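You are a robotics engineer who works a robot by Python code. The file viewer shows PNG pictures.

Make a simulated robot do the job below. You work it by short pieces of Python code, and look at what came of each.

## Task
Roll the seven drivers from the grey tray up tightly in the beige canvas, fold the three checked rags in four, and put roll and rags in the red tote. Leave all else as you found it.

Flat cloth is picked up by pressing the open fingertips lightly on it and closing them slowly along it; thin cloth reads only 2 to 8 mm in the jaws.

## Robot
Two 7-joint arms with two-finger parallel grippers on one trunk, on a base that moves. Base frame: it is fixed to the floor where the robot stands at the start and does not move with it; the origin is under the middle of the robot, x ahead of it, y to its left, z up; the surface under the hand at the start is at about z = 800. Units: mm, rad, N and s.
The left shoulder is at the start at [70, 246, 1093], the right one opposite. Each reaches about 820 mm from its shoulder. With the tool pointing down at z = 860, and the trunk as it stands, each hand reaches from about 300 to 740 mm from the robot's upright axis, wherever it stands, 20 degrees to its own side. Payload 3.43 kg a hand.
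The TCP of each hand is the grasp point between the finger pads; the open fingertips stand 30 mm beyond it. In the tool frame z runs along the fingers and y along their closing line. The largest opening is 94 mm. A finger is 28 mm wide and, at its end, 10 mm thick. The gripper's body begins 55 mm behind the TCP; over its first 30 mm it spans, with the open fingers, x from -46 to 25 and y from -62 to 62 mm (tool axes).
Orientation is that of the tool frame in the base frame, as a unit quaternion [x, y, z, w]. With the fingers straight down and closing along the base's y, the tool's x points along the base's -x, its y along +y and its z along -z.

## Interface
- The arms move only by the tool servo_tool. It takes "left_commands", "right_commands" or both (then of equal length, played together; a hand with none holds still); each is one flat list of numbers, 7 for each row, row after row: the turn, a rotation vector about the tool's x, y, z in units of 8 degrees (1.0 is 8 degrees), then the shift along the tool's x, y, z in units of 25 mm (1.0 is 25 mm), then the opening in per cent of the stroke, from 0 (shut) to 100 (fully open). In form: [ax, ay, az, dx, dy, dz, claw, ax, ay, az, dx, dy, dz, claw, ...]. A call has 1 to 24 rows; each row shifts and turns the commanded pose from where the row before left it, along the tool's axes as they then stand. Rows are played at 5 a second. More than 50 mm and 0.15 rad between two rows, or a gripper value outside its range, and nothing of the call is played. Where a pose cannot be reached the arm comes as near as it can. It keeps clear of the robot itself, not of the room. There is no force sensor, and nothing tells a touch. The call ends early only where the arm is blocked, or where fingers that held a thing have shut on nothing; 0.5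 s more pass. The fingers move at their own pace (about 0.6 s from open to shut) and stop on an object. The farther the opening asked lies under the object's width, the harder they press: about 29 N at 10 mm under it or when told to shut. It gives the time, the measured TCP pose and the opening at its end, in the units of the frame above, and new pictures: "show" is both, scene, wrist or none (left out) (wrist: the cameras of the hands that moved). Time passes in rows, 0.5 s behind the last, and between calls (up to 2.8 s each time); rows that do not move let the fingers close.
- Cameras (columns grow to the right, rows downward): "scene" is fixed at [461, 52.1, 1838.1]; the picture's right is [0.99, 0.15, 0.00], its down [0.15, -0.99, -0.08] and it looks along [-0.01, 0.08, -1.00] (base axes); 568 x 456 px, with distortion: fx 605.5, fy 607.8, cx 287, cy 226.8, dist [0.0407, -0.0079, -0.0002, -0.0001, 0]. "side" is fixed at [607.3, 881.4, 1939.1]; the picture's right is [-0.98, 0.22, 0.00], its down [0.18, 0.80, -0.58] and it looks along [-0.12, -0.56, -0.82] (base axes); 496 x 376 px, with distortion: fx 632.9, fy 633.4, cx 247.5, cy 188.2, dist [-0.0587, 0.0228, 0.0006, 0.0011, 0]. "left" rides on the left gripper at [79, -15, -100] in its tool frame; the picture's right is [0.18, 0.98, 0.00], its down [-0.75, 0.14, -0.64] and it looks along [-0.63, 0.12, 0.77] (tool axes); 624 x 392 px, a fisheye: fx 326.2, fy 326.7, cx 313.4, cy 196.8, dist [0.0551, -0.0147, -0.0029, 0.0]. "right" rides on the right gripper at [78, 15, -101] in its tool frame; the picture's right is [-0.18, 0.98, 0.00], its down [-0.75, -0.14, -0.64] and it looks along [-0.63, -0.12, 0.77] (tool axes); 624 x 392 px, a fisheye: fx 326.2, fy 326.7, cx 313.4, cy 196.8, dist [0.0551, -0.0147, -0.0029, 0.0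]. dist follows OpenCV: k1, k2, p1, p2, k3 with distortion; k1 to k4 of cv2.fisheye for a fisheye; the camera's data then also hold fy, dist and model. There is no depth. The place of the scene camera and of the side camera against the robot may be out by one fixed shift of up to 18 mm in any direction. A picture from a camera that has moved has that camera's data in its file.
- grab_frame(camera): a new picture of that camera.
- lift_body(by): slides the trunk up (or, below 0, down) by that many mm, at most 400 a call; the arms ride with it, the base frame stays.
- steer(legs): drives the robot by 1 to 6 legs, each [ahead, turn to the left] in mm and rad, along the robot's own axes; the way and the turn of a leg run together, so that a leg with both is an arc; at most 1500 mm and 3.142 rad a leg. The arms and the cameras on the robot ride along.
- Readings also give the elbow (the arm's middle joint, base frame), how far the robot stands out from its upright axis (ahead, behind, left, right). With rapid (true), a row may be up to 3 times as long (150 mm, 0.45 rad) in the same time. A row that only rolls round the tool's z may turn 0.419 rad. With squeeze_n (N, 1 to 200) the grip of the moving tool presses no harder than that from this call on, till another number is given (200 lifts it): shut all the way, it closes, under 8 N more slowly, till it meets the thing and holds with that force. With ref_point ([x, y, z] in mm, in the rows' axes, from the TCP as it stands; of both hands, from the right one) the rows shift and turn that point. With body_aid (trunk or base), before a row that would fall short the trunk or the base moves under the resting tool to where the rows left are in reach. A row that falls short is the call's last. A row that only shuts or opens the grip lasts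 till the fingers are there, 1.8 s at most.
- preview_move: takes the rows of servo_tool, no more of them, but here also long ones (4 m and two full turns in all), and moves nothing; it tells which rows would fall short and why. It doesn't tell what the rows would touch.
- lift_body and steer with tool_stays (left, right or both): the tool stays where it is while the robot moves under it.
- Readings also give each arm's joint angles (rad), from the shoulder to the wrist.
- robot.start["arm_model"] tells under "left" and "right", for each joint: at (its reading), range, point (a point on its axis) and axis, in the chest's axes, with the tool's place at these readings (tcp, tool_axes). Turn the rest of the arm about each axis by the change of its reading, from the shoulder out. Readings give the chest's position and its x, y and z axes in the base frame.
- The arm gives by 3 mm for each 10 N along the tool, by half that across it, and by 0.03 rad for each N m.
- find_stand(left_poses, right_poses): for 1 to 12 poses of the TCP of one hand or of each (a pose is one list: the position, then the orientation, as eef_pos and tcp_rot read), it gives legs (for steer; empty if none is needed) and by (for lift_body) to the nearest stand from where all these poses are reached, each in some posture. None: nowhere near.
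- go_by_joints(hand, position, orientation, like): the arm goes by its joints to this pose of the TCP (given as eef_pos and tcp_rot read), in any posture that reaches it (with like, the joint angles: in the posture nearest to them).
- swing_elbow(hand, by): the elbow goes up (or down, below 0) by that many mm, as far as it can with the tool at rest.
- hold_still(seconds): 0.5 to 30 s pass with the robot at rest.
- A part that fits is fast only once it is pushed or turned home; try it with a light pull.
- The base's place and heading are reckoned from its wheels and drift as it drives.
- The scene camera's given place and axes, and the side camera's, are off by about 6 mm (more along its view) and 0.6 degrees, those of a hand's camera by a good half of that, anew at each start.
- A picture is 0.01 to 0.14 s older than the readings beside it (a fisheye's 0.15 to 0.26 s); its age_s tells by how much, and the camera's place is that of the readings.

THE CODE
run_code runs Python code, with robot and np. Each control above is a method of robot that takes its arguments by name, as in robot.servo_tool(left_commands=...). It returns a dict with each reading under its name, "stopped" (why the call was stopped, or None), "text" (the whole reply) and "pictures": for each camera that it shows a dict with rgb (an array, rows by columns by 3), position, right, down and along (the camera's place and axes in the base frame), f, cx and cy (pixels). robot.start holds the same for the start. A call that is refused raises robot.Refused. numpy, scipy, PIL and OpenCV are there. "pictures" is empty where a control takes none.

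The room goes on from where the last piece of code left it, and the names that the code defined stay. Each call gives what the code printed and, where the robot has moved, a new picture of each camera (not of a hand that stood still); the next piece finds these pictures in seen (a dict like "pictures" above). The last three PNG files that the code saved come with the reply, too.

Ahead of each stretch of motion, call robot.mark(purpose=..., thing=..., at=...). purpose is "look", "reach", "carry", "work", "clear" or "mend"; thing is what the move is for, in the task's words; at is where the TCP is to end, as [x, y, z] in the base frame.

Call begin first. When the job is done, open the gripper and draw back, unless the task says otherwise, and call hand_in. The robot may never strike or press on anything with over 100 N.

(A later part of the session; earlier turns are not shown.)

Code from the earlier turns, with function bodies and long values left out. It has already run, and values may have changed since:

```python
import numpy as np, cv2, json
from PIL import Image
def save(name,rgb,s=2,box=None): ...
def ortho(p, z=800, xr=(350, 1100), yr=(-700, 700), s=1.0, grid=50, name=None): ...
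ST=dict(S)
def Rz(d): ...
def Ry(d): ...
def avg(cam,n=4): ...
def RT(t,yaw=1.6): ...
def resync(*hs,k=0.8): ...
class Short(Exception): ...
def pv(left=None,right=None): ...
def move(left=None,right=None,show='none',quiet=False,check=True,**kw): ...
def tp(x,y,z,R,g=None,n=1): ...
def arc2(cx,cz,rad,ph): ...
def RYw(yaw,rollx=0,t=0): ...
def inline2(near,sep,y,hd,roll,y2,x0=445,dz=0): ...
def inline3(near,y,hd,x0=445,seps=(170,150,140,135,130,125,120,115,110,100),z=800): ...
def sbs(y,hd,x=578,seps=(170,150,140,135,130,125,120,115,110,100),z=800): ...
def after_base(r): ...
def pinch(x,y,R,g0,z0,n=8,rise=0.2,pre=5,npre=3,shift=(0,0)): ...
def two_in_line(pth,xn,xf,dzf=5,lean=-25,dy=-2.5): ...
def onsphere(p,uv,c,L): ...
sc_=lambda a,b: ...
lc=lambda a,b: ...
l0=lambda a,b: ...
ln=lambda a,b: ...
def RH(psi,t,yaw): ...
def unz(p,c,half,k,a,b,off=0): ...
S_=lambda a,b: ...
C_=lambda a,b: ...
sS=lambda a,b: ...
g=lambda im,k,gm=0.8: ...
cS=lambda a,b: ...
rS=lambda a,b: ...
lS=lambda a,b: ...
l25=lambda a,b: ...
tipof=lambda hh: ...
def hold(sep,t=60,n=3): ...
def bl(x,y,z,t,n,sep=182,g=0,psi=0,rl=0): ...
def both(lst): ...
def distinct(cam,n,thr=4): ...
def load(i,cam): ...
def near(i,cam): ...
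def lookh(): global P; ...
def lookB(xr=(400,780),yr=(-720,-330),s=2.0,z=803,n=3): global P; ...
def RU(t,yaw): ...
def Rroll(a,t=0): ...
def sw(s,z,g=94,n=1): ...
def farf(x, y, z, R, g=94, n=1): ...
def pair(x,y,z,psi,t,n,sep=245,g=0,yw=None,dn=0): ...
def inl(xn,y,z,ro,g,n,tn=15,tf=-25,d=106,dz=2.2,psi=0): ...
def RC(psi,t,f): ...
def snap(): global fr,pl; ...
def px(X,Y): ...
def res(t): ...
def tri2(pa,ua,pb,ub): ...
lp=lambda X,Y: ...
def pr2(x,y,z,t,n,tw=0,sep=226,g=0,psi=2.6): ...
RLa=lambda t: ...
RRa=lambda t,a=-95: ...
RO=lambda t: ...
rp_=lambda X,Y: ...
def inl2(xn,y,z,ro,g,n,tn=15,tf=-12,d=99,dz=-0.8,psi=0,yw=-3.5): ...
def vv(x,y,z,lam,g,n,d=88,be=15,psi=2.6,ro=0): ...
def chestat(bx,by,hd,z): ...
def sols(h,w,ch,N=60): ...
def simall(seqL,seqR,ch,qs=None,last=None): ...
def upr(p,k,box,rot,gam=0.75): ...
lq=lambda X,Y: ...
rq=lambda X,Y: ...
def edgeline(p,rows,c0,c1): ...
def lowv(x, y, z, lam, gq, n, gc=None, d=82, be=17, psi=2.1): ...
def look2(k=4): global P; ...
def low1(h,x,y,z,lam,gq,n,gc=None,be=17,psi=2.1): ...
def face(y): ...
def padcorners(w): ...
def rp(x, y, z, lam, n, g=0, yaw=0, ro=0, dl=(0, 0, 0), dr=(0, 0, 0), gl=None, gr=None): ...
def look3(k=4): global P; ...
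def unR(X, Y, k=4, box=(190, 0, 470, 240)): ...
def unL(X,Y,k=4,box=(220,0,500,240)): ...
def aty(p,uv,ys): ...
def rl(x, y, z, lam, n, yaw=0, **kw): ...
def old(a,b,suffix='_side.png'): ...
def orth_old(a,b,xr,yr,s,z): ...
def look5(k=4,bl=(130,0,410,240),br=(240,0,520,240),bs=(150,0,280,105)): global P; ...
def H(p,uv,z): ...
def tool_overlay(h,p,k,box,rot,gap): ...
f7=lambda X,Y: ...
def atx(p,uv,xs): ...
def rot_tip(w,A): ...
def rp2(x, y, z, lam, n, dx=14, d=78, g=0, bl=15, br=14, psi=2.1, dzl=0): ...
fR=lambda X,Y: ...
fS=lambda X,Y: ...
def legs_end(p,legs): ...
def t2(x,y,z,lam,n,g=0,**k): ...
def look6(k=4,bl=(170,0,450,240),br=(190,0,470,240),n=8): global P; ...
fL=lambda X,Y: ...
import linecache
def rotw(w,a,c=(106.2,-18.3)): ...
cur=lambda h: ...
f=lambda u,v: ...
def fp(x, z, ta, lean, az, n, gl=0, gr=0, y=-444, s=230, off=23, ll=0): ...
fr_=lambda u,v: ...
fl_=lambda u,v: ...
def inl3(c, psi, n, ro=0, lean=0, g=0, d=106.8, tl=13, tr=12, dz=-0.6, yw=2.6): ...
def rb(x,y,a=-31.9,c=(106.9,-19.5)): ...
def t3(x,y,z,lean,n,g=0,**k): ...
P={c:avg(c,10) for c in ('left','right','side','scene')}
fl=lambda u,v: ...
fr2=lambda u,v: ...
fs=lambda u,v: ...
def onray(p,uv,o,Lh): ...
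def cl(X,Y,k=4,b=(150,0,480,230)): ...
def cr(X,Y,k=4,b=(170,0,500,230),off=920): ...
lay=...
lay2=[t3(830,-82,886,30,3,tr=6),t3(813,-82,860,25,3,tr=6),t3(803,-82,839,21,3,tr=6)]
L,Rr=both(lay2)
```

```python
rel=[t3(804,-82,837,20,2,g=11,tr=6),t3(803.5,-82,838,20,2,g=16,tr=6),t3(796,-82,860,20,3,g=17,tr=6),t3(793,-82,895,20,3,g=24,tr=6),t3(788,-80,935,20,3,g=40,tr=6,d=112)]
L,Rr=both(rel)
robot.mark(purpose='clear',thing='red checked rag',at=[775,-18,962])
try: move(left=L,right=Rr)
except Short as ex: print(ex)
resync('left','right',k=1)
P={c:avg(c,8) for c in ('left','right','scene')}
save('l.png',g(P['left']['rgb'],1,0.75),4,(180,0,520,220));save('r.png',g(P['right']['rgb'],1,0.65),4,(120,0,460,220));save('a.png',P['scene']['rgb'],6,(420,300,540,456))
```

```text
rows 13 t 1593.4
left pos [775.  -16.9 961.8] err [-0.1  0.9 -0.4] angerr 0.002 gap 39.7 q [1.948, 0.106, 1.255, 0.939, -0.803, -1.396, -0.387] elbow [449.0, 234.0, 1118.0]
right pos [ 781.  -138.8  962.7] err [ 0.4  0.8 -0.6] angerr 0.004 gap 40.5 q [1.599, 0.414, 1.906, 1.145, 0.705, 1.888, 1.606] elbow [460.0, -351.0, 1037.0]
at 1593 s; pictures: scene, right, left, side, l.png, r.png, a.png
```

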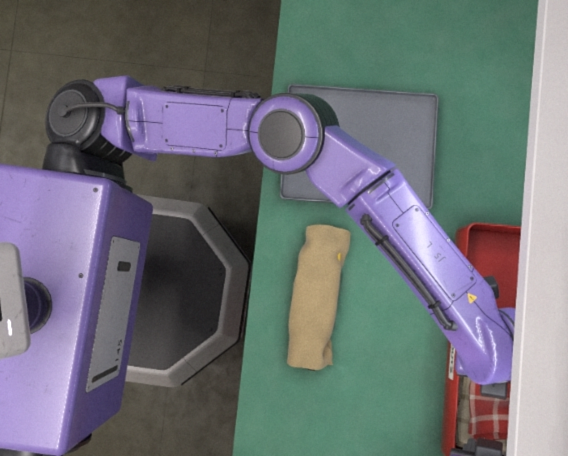

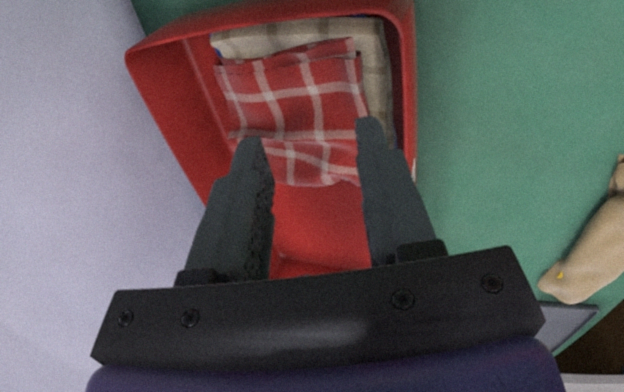

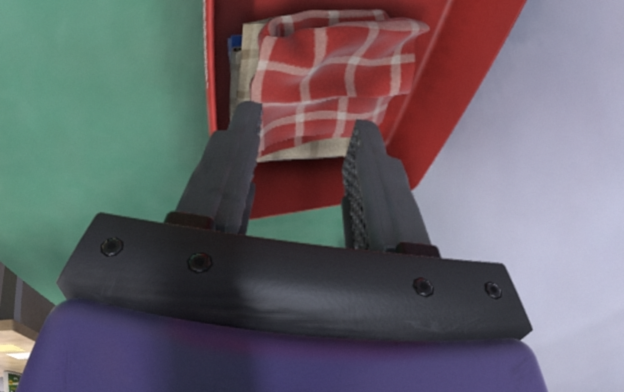

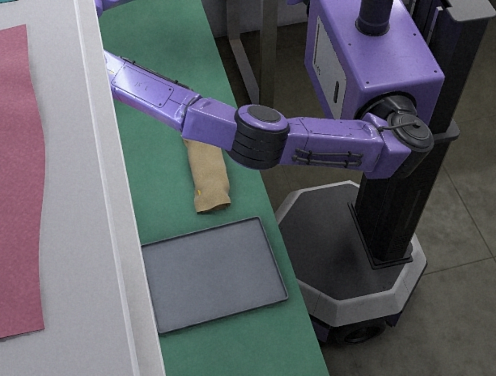

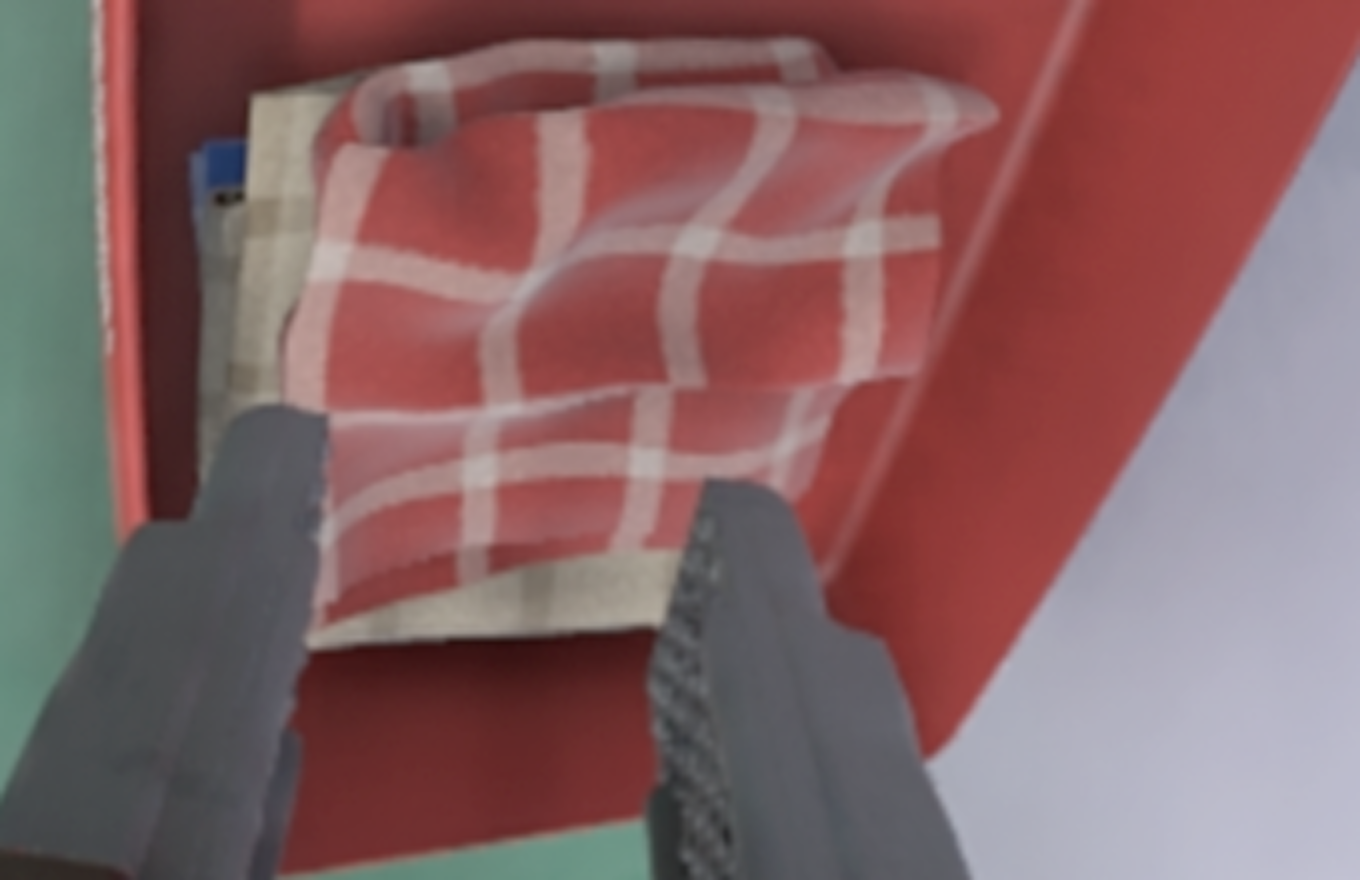

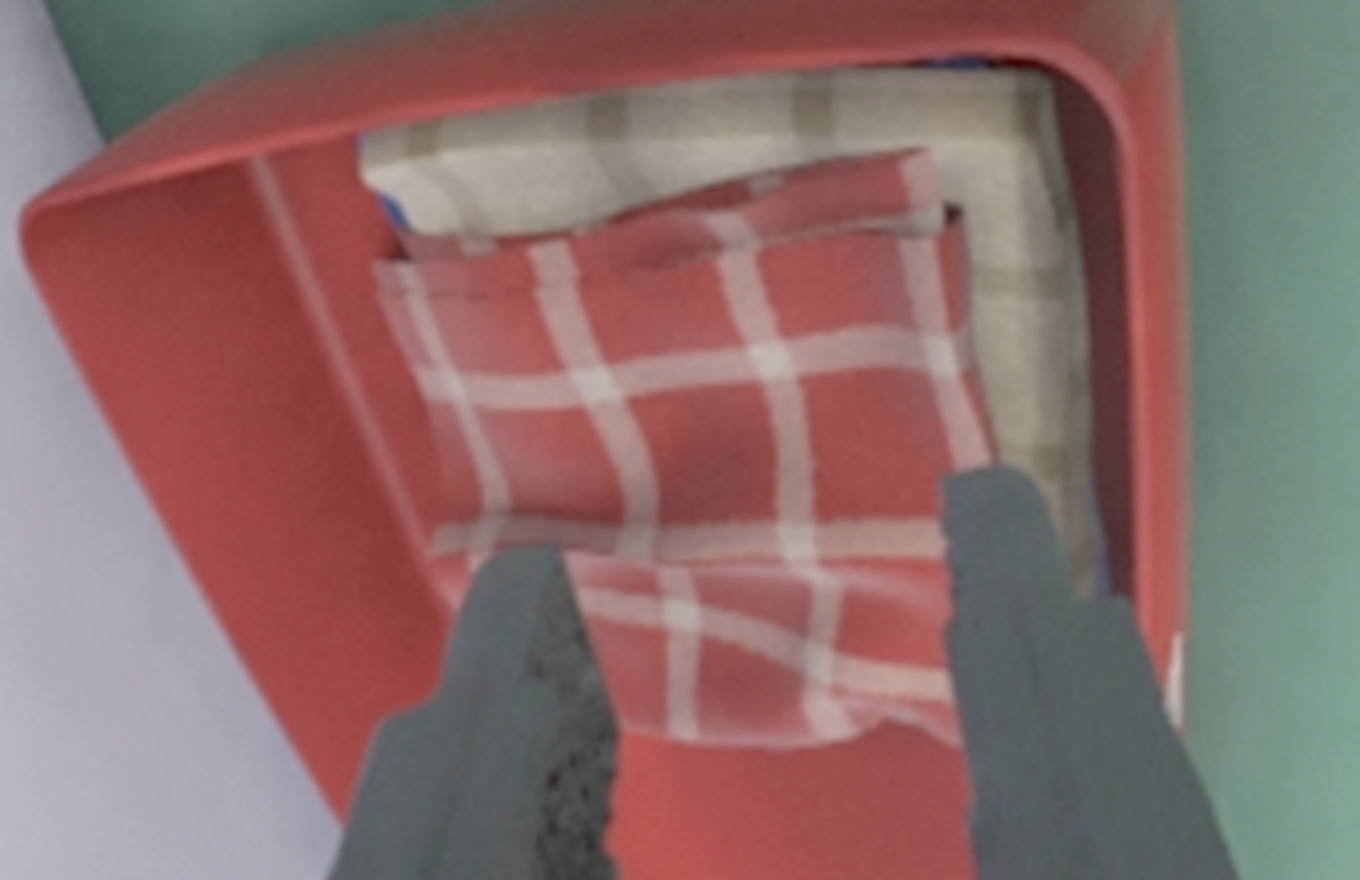

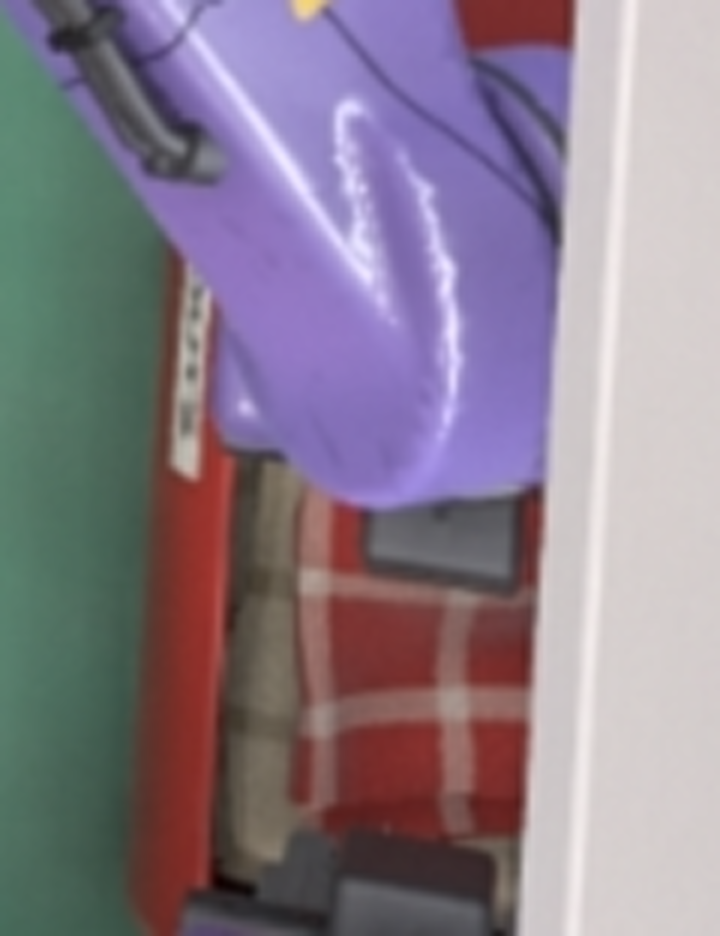

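```python
PB=dict(P)
fl=lambda u,v:(180+u/4-0.5,v/4-0.5);fr2=lambda u,v:(120+u/4-0.5,v/4-0.5)
for nm,a,b in [('r3c1',(345,520),(937,352)),('r3c2',(478,467),(770,357)),('r3c3',(645,462),(598,385)),('r3c4',(790,448),(443,385)),('r2c2',(497,412),(795,545)),('r2c3',(688,390),(637,540)),('r2c4',(860,380),(490,535)),('r1c2',(525,283),(820,665)),('r1c3',(698,243),(683,612)),('edge c2',(562,112),(835,738)),('edge c3',(770,92),(682,738)),('near right',(318,620),(928,150))]:
    print(nm,tri2(P['left'],fl(*a),P['right'],fr2(*b)))
for nm,a,z in [('top far-left',(997,112),828),('bot far-left',(830,62),818),('bot left',(615,42),818),('near-left',(355,100),828)]: print(nm,H(P['left'],fl(*a),z))
for nm,a,z in [('top far-right',(375,262),824),('bot far-right',(398,232),822)]: print(nm,H(P['right'],fr2(*a),z))
Image.fromarray(np.hstack([g(ortho(P['left'],826,(740,960),(-190,30),4,grid=20),1,0.8),g(ortho(P['right'],826,(740,960),(-190,30),4,grid=20),1,0.7)])).save('c.png')
```

```text
r3c1 (array([ 797.8, -111.2,  832.6]), np.float64(1.0))
r3c2 (array([ 831.5, -104.7,  825.1]), np.float64(4.0))
r3c3 (array([869.2, -99.9, 830.1]), np.float64(3.4))
r3c4 (array([909.7, -98.2, 827.5]), np.float64(4.7))
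r2c2 (array([823.7, -73.6, 845.2]), np.float64(4.5))
r2c3 (array([863.1, -68.9, 842.9]), np.float64(0.6))
r2c4 (array([903.9, -65.2, 841.3]), np.float64(2.1))
r1c2 (array([821.9, -42.9, 846.7]), np.float64(4.4))
r1c3 (array([861.4, -40.5, 832.3]), np.float64(2.6))
edge c2 (array([824.2, -12.5, 838.9]), np.float64(4.8))
edge c3 (array([864.4,  -4.8, 837.9]), np.float64(7.2))
near right (array([ 797.4, -148.3,  826.8]), np.float64(0.0))
top far-left [920.0, -3.0, 828.0]
bot far-left [884.0, -4.0, 818.0]
bot left [838.0, -6.0, 818.0]
near-left [789.0, -17.0, 828.0]
top far-right [923.0, -127.0, 824.0]
bot far-right [916.0, -133.0, 822.0]
at 1593 s; pictures: c.png
```

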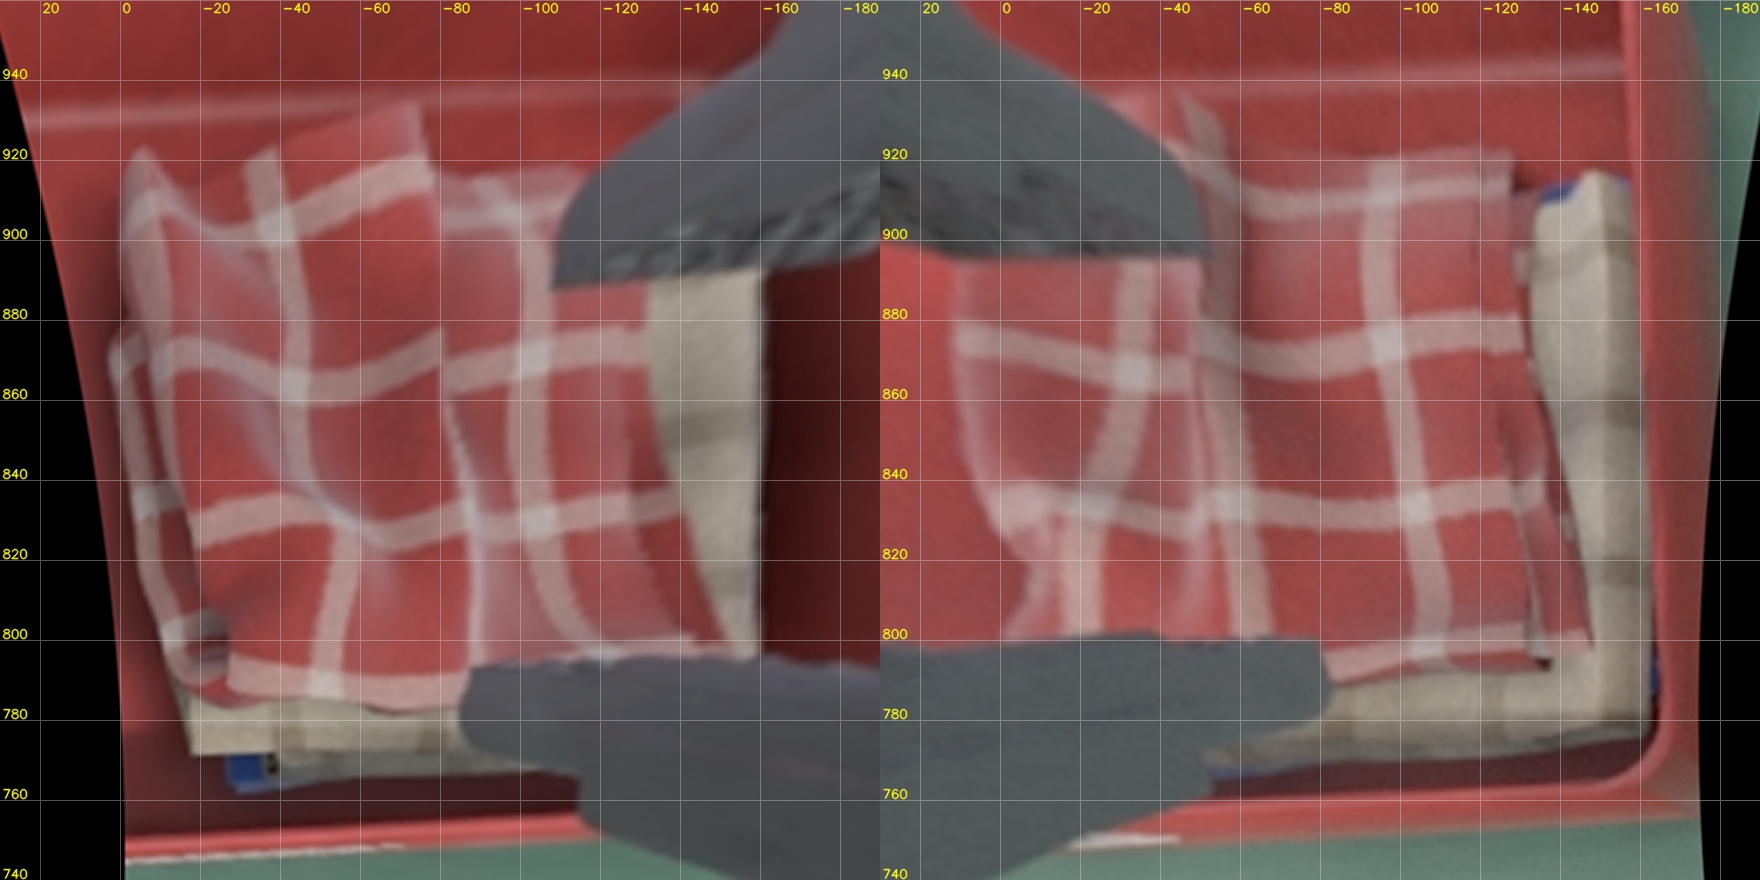

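```python
out=''
for i in range(285,320):
    s=''.join(linecache.getlines('code%d'%i))
    if 'move(' in s and ('squeeze_n' in s): out+='\n#### %d\n'%i+s
print(out[-6000:])
def Rv(h,lean,tilt,psi=3): return Rz(psi)@(RT(lean,0) if h=='left' else RU(lean,0))@Ry(-tilt)
for bx,hd in ((107,0.86),(119,5),(119,3.5)):
    ch=chestat(bx+1,-18,hd,1020.5);print('---',bx,hd)
    L=[tp(700,135,930,Rv('left',12,0)),tp(815,135,930,Rv('left',17,3)),tp(815,135,814,Rv('left',14,3))]
    Rr=[tp(862,-85,819,Rv('right',24,0)),tp(700,-15,930,Rv('right',12,0)),tp(823,-15,930,Rv('right',17,5)),tp(823,-15,820,Rv('right',14,5))]
    simall(L,Rr,ch)
```

```text
--- 107 0.86
l 0 0.00 [2.15, 0.52, 1.11, 1.47, -0.73, -1.63, -0.21] [401.0, 353.0, 1155.0] [654.0, 133.0, 1145.0]
l 0 0.00 [1.94, 0.27, 1.2, 0.85, -0.77, -1.59, -0.53] [446.0, 282.0, 1114.0] [750.0, 143.0, 1140.0]
l 0 0.00 [1.77, 0.26, 1.15, 0.86, -0.87, -1.41, -0.59] [458.0, 282.0, 1065.0] [761.0, 144.0, 1027.0]
r 0 0.00 [1.47, 0.02, 1.88, 0.58, 0.61, 1.53, 1.63] [472.0, -238.0, 1001.0] [773.0, -90.0, 1020.0]
r 0 0.00 [1.67, 0.18, 1.8, 1.22, 0.66, 2.14, 1.8] [471.0, -284.0, 1056.0] [654.0, -17.0, 1145.0]
r 3 0.01 [1.74, -0.27, 1.93, 0.16, 0.7, 1.77, 1.4] [447.0, -156.0, 1077.0] [756.0, -39.0, 1138.0]
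r 3 0.01 [1.55, -0.26, 1.97, 0.19, 0.67, 1.63, 1.47] [454.0, -159.0, 1026.0] [767.0, -38.0, 1032.0]
--- 119 5
l 0 0.00 [2.13, 0.43, 1.15, 1.43, -0.72, -1.62, -0.23] [399.0, 350.0, 1156.0] [654.0, 133.0, 1145.0]
l 0 0.00 [1.92, 0.16, 1.22, 0.78, -0.76, -1.6, -0.56] [443.0, 275.0, 1110.0] [750.0, 143.0, 1140.0]
l 0 0.00 [1.75, 0.15, 1.17, 0.79, -0.86, -1.42, -0.61] [454.0, 276.0, 1061.0] [761.0, 144.0, 1027.0]
r 0 0.00 [1.43, 0.27, 1.86, 0.93, 0.57, 1.62, 1.75] [500.0, -284.0, 988.0] [772.0, -90.0, 1020.0]
r 0 0.00 [1.66, 0.33, 1.81, 1.39, 0.65, 2.18, 1.87] [498.0, -300.0, 1052.0] [654.0, -17.0, 1145.0]
r 0 0.00 [1.65, 0.1, 1.88, 0.75, 0.67, 1.9, 1.61] [500.0, -232.0, 1054.0] [760.0, -37.0, 1140.0]
r 0 0.00 [1.46, 0.1, 1.88, 0.77, 0.66, 1.75, 1.68] [501.0, -234.0, 998.0] [771.0, -37.0, 1033.0]
--- 119 3.5
l 0 0.00 [2.15, 0.47, 1.13, 1.47, -0.73, -1.62, -0.22] [402.0, 354.0, 1157.0] [654.0, 133.0, 1145.0]
l 0 0.00 [1.94, 0.22, 1.21, 0.85, -0.77, -1.59, -0.53] [446.0, 284.0, 1115.0] [750.0, 143.0, 1140.0]
l 0 0.00 [1.77, 0.21, 1.16, 0.86, -0.87, -1.41, -0.58] [459.0, 284.0, 1065.0] [761.0, 144.0, 1027.0]
r 0 0.00 [1.44, 0.21, 1.86, 0.86, 0.57, 1.6, 1.73] [495.0, -276.0, 990.0] [773.0, -90.0, 1020.0]
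r 0 0.00 [1.66, 0.29, 1.81, 1.35, 0.65, 2.17, 1.86] [493.0, -297.0, 1053.0] [654.0, -17.0, 1145.0]
r 0 0.00 [1.66, 0.03, 1.88, 0.67, 0.68, 1.88, 1.59] [492.0, -222.0, 1057.0] [760.0, -37.0, 1140.0]
r 0 0.00 [1.47, 0.04, 1.88, 0.69, 0.67, 1.73, 1.66] [494.0, -224.0, 1002.0] [771.0, -37.0, 1033.0]
at 1593 s; pictures: none, as the robot has not moved
```

```python
out=''
for i in range(200,332):
    s=''.join(linecache.getlines('code%d'%i))
    if 'move(' in s and i>=236 and i<=262: out+='\n#### %d\n'%i+'\n'.join(l for l in s.splitlines() if not l.startswith(('save','Image','P=','look','print')))
print(len(out));print(out[-7000:])
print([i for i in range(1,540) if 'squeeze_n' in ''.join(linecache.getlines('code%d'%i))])
```

```text
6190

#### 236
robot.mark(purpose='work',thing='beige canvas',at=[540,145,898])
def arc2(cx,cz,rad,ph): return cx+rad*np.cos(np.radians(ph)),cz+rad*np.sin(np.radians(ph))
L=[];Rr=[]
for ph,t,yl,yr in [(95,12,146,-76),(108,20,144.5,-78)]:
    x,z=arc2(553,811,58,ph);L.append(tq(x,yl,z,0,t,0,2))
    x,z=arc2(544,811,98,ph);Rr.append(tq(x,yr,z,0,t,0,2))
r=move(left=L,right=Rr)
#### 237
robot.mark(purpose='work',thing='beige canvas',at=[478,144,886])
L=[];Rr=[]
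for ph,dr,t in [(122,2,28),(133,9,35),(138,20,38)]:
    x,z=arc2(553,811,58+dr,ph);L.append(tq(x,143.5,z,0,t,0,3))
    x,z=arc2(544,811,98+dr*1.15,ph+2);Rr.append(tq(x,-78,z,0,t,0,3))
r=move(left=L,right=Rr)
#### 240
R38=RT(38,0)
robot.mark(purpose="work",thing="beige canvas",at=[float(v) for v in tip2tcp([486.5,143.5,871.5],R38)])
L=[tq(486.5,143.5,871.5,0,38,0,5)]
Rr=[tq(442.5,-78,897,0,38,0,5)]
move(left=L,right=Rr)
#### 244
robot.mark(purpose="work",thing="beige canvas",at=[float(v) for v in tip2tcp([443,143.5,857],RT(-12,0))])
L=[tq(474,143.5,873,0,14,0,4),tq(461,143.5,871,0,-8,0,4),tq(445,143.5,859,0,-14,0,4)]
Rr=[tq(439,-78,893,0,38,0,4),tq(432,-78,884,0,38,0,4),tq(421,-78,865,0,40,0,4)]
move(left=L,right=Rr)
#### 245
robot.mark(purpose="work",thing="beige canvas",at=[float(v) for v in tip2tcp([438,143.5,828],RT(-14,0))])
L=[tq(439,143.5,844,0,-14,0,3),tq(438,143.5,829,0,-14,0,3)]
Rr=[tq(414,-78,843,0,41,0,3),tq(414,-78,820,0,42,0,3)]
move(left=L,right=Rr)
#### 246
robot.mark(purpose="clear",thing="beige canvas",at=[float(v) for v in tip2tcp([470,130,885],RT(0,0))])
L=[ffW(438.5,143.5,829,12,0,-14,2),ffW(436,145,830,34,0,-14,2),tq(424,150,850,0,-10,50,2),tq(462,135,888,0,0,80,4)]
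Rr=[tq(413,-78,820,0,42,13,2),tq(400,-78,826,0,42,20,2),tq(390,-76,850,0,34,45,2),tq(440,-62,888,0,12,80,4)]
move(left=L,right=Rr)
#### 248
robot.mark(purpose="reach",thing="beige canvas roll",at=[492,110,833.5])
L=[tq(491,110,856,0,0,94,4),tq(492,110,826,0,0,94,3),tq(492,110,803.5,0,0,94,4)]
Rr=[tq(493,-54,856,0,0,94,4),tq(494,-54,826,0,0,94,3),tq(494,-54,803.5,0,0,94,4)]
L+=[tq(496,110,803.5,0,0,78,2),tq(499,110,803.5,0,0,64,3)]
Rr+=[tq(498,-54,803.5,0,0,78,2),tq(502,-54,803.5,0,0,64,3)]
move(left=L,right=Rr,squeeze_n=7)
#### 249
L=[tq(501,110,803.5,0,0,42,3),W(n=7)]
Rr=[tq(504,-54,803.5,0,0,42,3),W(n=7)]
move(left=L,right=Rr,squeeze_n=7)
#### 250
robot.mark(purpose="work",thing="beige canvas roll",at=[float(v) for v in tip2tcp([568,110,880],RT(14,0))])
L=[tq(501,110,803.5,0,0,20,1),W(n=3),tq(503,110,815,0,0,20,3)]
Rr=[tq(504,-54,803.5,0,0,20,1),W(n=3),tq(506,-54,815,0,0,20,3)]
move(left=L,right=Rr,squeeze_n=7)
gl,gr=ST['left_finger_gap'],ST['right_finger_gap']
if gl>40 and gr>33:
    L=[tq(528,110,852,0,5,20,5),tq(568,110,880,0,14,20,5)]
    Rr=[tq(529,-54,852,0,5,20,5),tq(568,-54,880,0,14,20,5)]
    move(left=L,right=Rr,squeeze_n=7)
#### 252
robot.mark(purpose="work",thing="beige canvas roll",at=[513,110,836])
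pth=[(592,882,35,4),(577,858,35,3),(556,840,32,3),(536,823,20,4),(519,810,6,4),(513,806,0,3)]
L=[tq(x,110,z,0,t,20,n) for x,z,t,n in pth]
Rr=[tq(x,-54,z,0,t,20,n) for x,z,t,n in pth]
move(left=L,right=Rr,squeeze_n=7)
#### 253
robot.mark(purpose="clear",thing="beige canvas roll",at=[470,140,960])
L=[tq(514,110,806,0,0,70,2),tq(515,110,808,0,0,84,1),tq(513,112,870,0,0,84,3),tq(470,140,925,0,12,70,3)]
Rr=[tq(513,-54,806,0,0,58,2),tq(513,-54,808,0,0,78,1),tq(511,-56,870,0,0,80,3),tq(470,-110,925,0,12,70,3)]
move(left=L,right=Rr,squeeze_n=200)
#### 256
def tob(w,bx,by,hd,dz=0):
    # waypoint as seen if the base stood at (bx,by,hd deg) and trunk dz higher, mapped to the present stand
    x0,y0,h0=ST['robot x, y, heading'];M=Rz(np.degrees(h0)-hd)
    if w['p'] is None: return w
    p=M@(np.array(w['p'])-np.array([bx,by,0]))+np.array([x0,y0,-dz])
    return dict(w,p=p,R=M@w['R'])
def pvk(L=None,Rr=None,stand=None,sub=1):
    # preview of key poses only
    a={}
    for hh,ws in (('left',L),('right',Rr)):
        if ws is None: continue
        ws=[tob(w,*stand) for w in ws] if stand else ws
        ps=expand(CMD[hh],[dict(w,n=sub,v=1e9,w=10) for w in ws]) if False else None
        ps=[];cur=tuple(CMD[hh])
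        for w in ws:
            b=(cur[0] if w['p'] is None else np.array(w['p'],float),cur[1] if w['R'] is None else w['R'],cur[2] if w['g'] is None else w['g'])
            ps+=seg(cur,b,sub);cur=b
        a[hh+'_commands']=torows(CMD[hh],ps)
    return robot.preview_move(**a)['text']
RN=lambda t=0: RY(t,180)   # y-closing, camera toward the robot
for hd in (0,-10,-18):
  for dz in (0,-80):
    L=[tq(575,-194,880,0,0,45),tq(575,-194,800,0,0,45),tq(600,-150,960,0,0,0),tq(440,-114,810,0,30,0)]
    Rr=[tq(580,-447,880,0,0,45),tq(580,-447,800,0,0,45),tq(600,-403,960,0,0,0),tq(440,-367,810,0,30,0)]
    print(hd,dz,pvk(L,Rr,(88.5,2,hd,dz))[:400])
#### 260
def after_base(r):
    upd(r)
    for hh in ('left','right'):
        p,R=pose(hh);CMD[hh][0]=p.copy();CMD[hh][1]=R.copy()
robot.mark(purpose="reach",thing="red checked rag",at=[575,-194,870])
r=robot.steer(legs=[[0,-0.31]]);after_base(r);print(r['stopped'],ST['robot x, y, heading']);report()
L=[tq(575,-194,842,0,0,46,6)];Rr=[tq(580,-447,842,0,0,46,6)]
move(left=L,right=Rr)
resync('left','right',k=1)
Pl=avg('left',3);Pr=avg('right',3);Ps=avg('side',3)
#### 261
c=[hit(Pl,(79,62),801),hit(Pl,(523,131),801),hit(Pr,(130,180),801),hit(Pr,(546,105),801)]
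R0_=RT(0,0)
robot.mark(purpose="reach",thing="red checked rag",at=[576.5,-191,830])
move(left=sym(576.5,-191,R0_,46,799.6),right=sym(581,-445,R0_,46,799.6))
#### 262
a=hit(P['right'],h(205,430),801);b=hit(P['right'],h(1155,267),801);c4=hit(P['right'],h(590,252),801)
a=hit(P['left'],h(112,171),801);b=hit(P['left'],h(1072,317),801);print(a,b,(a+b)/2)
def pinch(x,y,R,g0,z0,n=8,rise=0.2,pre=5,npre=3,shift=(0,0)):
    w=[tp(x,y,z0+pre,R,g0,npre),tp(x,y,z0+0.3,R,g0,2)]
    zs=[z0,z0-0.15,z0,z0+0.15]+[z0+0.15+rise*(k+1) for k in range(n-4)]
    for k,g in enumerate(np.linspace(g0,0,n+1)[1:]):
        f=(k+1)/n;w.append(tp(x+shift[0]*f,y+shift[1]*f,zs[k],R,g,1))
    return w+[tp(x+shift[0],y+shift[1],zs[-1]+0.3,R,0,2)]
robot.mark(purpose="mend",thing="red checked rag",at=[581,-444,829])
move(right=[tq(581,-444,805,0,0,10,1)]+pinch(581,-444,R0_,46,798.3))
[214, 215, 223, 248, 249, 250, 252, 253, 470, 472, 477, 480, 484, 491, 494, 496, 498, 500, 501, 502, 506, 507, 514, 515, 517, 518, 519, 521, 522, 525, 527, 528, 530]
at 1593 s; pictures: none, as the robot has not moved
```

```python
robot.mark(purpose='reach',thing='red checked rag',at=[850,-77,885])
r=robot.steer(legs=[[12,0.072]]);after_base(r);print(r['stopped'],ST['robot x, y, heading'],ST['chest position']);print(tipof('left'),tipof('right'))
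L=[tp(740,85,940,Rv('left',16,8),60,4),tp(660,110,935,Rv('left',10,4),80,4)]
Rr=[tp(835,-80,910,Rv('right',23,3),10,4),tp(862,-77,866,Rv('right',24,0),0,4)]
move(left=L,right=Rr);resync('right',k=1)
P={c:avg(c,6) for c in ('left','right','scene')}
save('r.png',g(P['right']['rgb'],1,0.65),4,(100,0,480,240));save('a.png',P['scene']['rgb'],5,(420,200,540,456))
save('l.png',g(P['left']['rgb'],1,0.9),2.2)
```

```text
None [121.3, -19.3, 0.089] [122.1, -17.8, 1019.5]
[797.01567323  28.23501838 933.69839166] [810.24901406 -83.33712925 934.43112246]
rows 8 t 1597.6
left pos [654.3 110.2 964.3] err [-0.4 -1.6 -0.2] angerr 0.006 gap 79.7 q [2.19, 0.478, 1.152, 1.581, -0.667, -1.573, -0.164] elbow [386.0, 361.0, 1167.0]
right pos [849.3 -78.6 893.7] err [-0.5 -1.   0.3] angerr 0.003 gap 0.0 q [1.522, 0.248, 1.85, 0.897, 0.593, 1.698, 1.707] elbow [503.0, -276.0, 1014.0]
at 1598 s; pictures: scene, right, left, side, r.png, a.png, l.png
```

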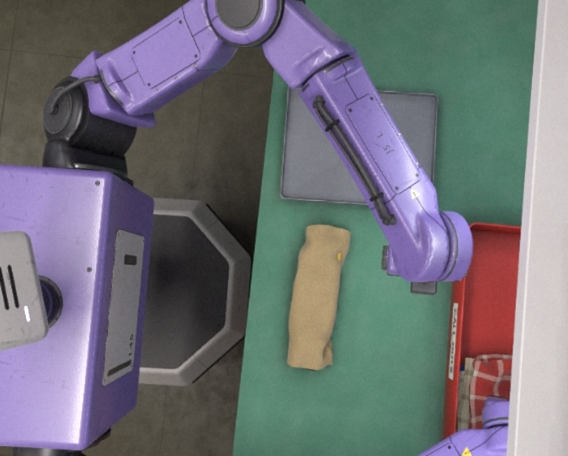

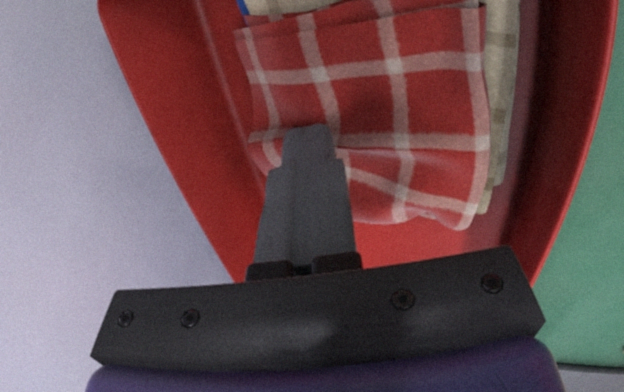

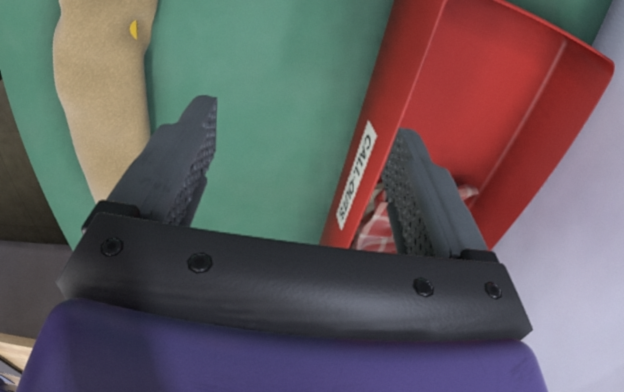

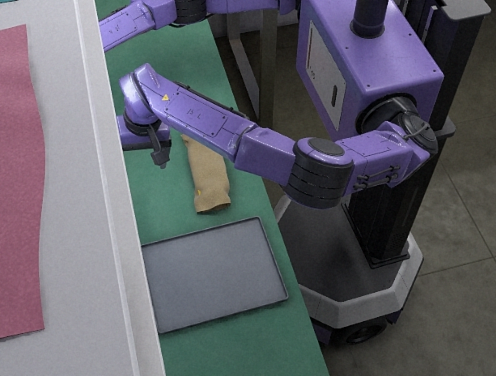

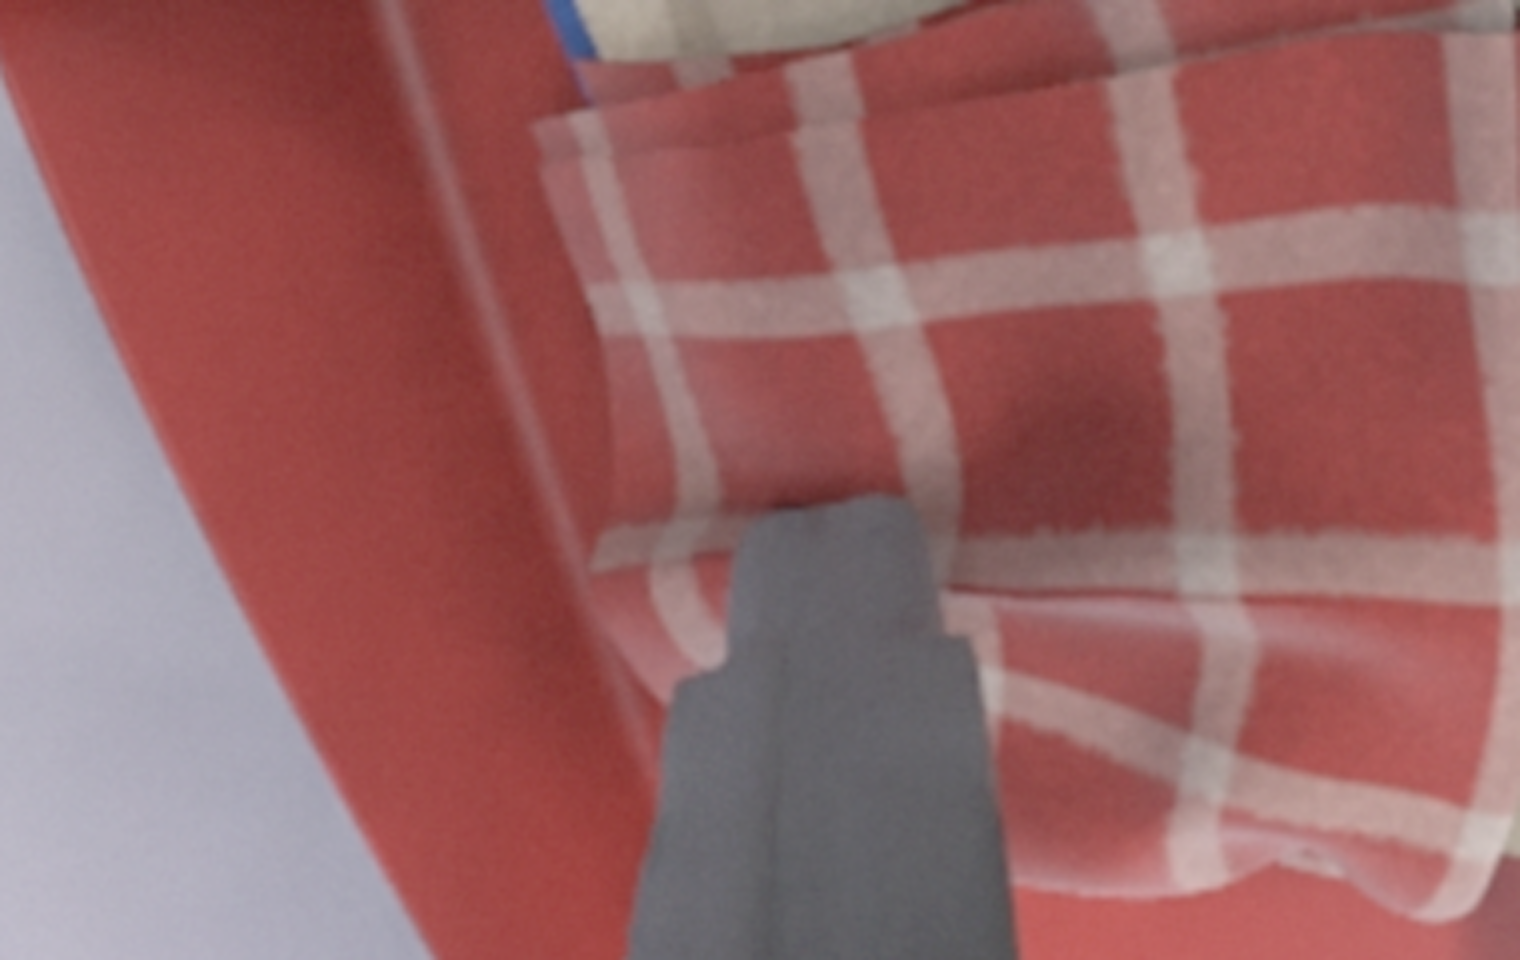

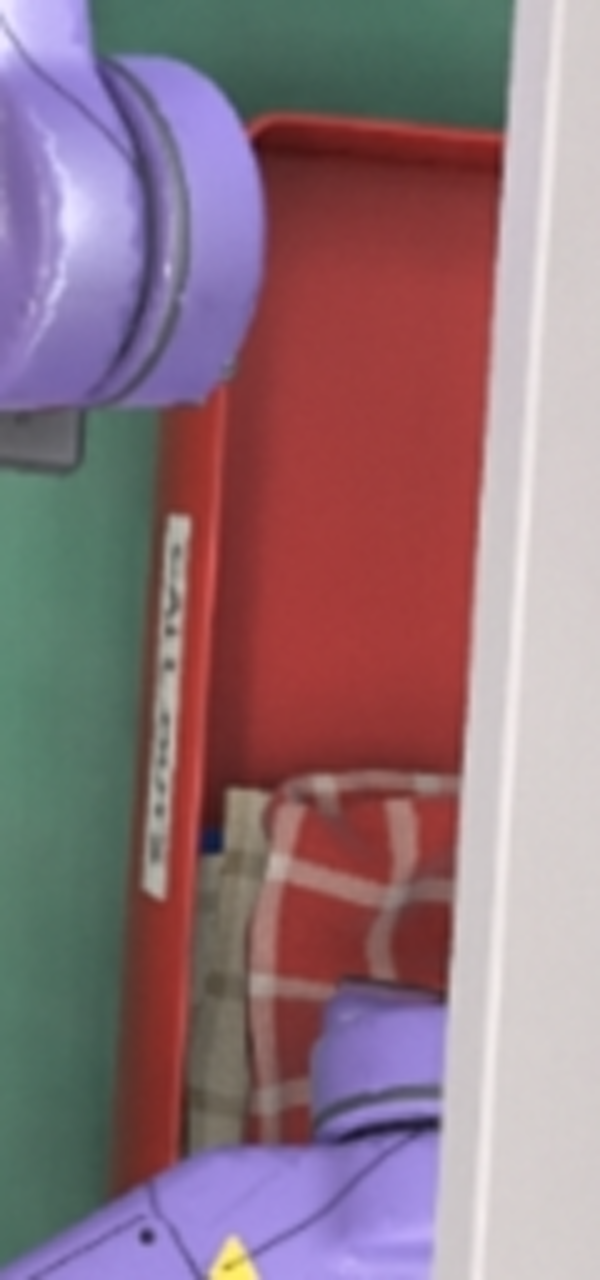

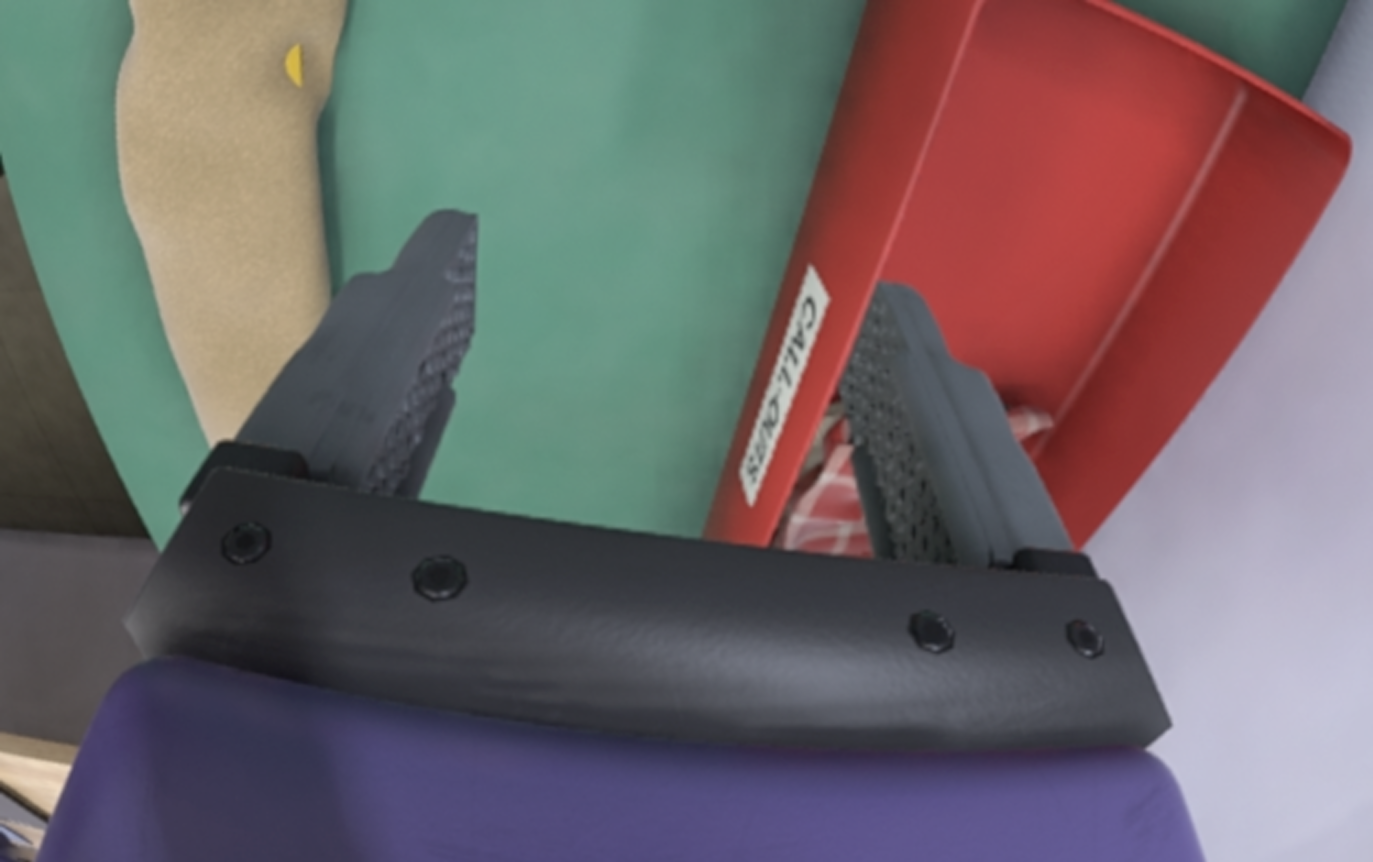

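```python
print('front rim',H(P['right'],(608,60),879),H(P['right'],(572,195),879))
RP=Rv('right',24,0)
Rr=[tp(864,-77,850,RP,0,2),tp(864,-81,834,RP,0,2),tp(864,-87,823,RP,0,2),tp(864,-92,821,RP,0,2),tp(864,-92,821,RP,0,1),tp(862,-92,845,RP,0,3),tp(845,-85,905,Rv('right',22,0),30,3)]
robot.mark(purpose='work',thing='red checked rag',at=[852,-92,848])
move(right=Rr)
P['right']=avg('right',8);P['scene']=avg('scene',6)
save('r.png',g(P['right']['rgb'],1,0.65),4,(100,0,480,240));save('a.png',P['scene']['rgb'],5,(420,200,540,456))
```

```text
front rim [757.0, -134.0, 879.0] [754.0, -86.0, 879.0]
rows 15 t 1601.2
right pos [834.1 -85.8 933. ] err [ 0.3 -0.2  0.2] angerr 0.004 gap 30.4 q [1.604, 0.29, 1.822, 0.955, 0.632, 1.812, 1.67] elbow [502.0, -288.0, 1037.0]
at 1601 s; pictures: scene, right, side, r.png, a.png
```

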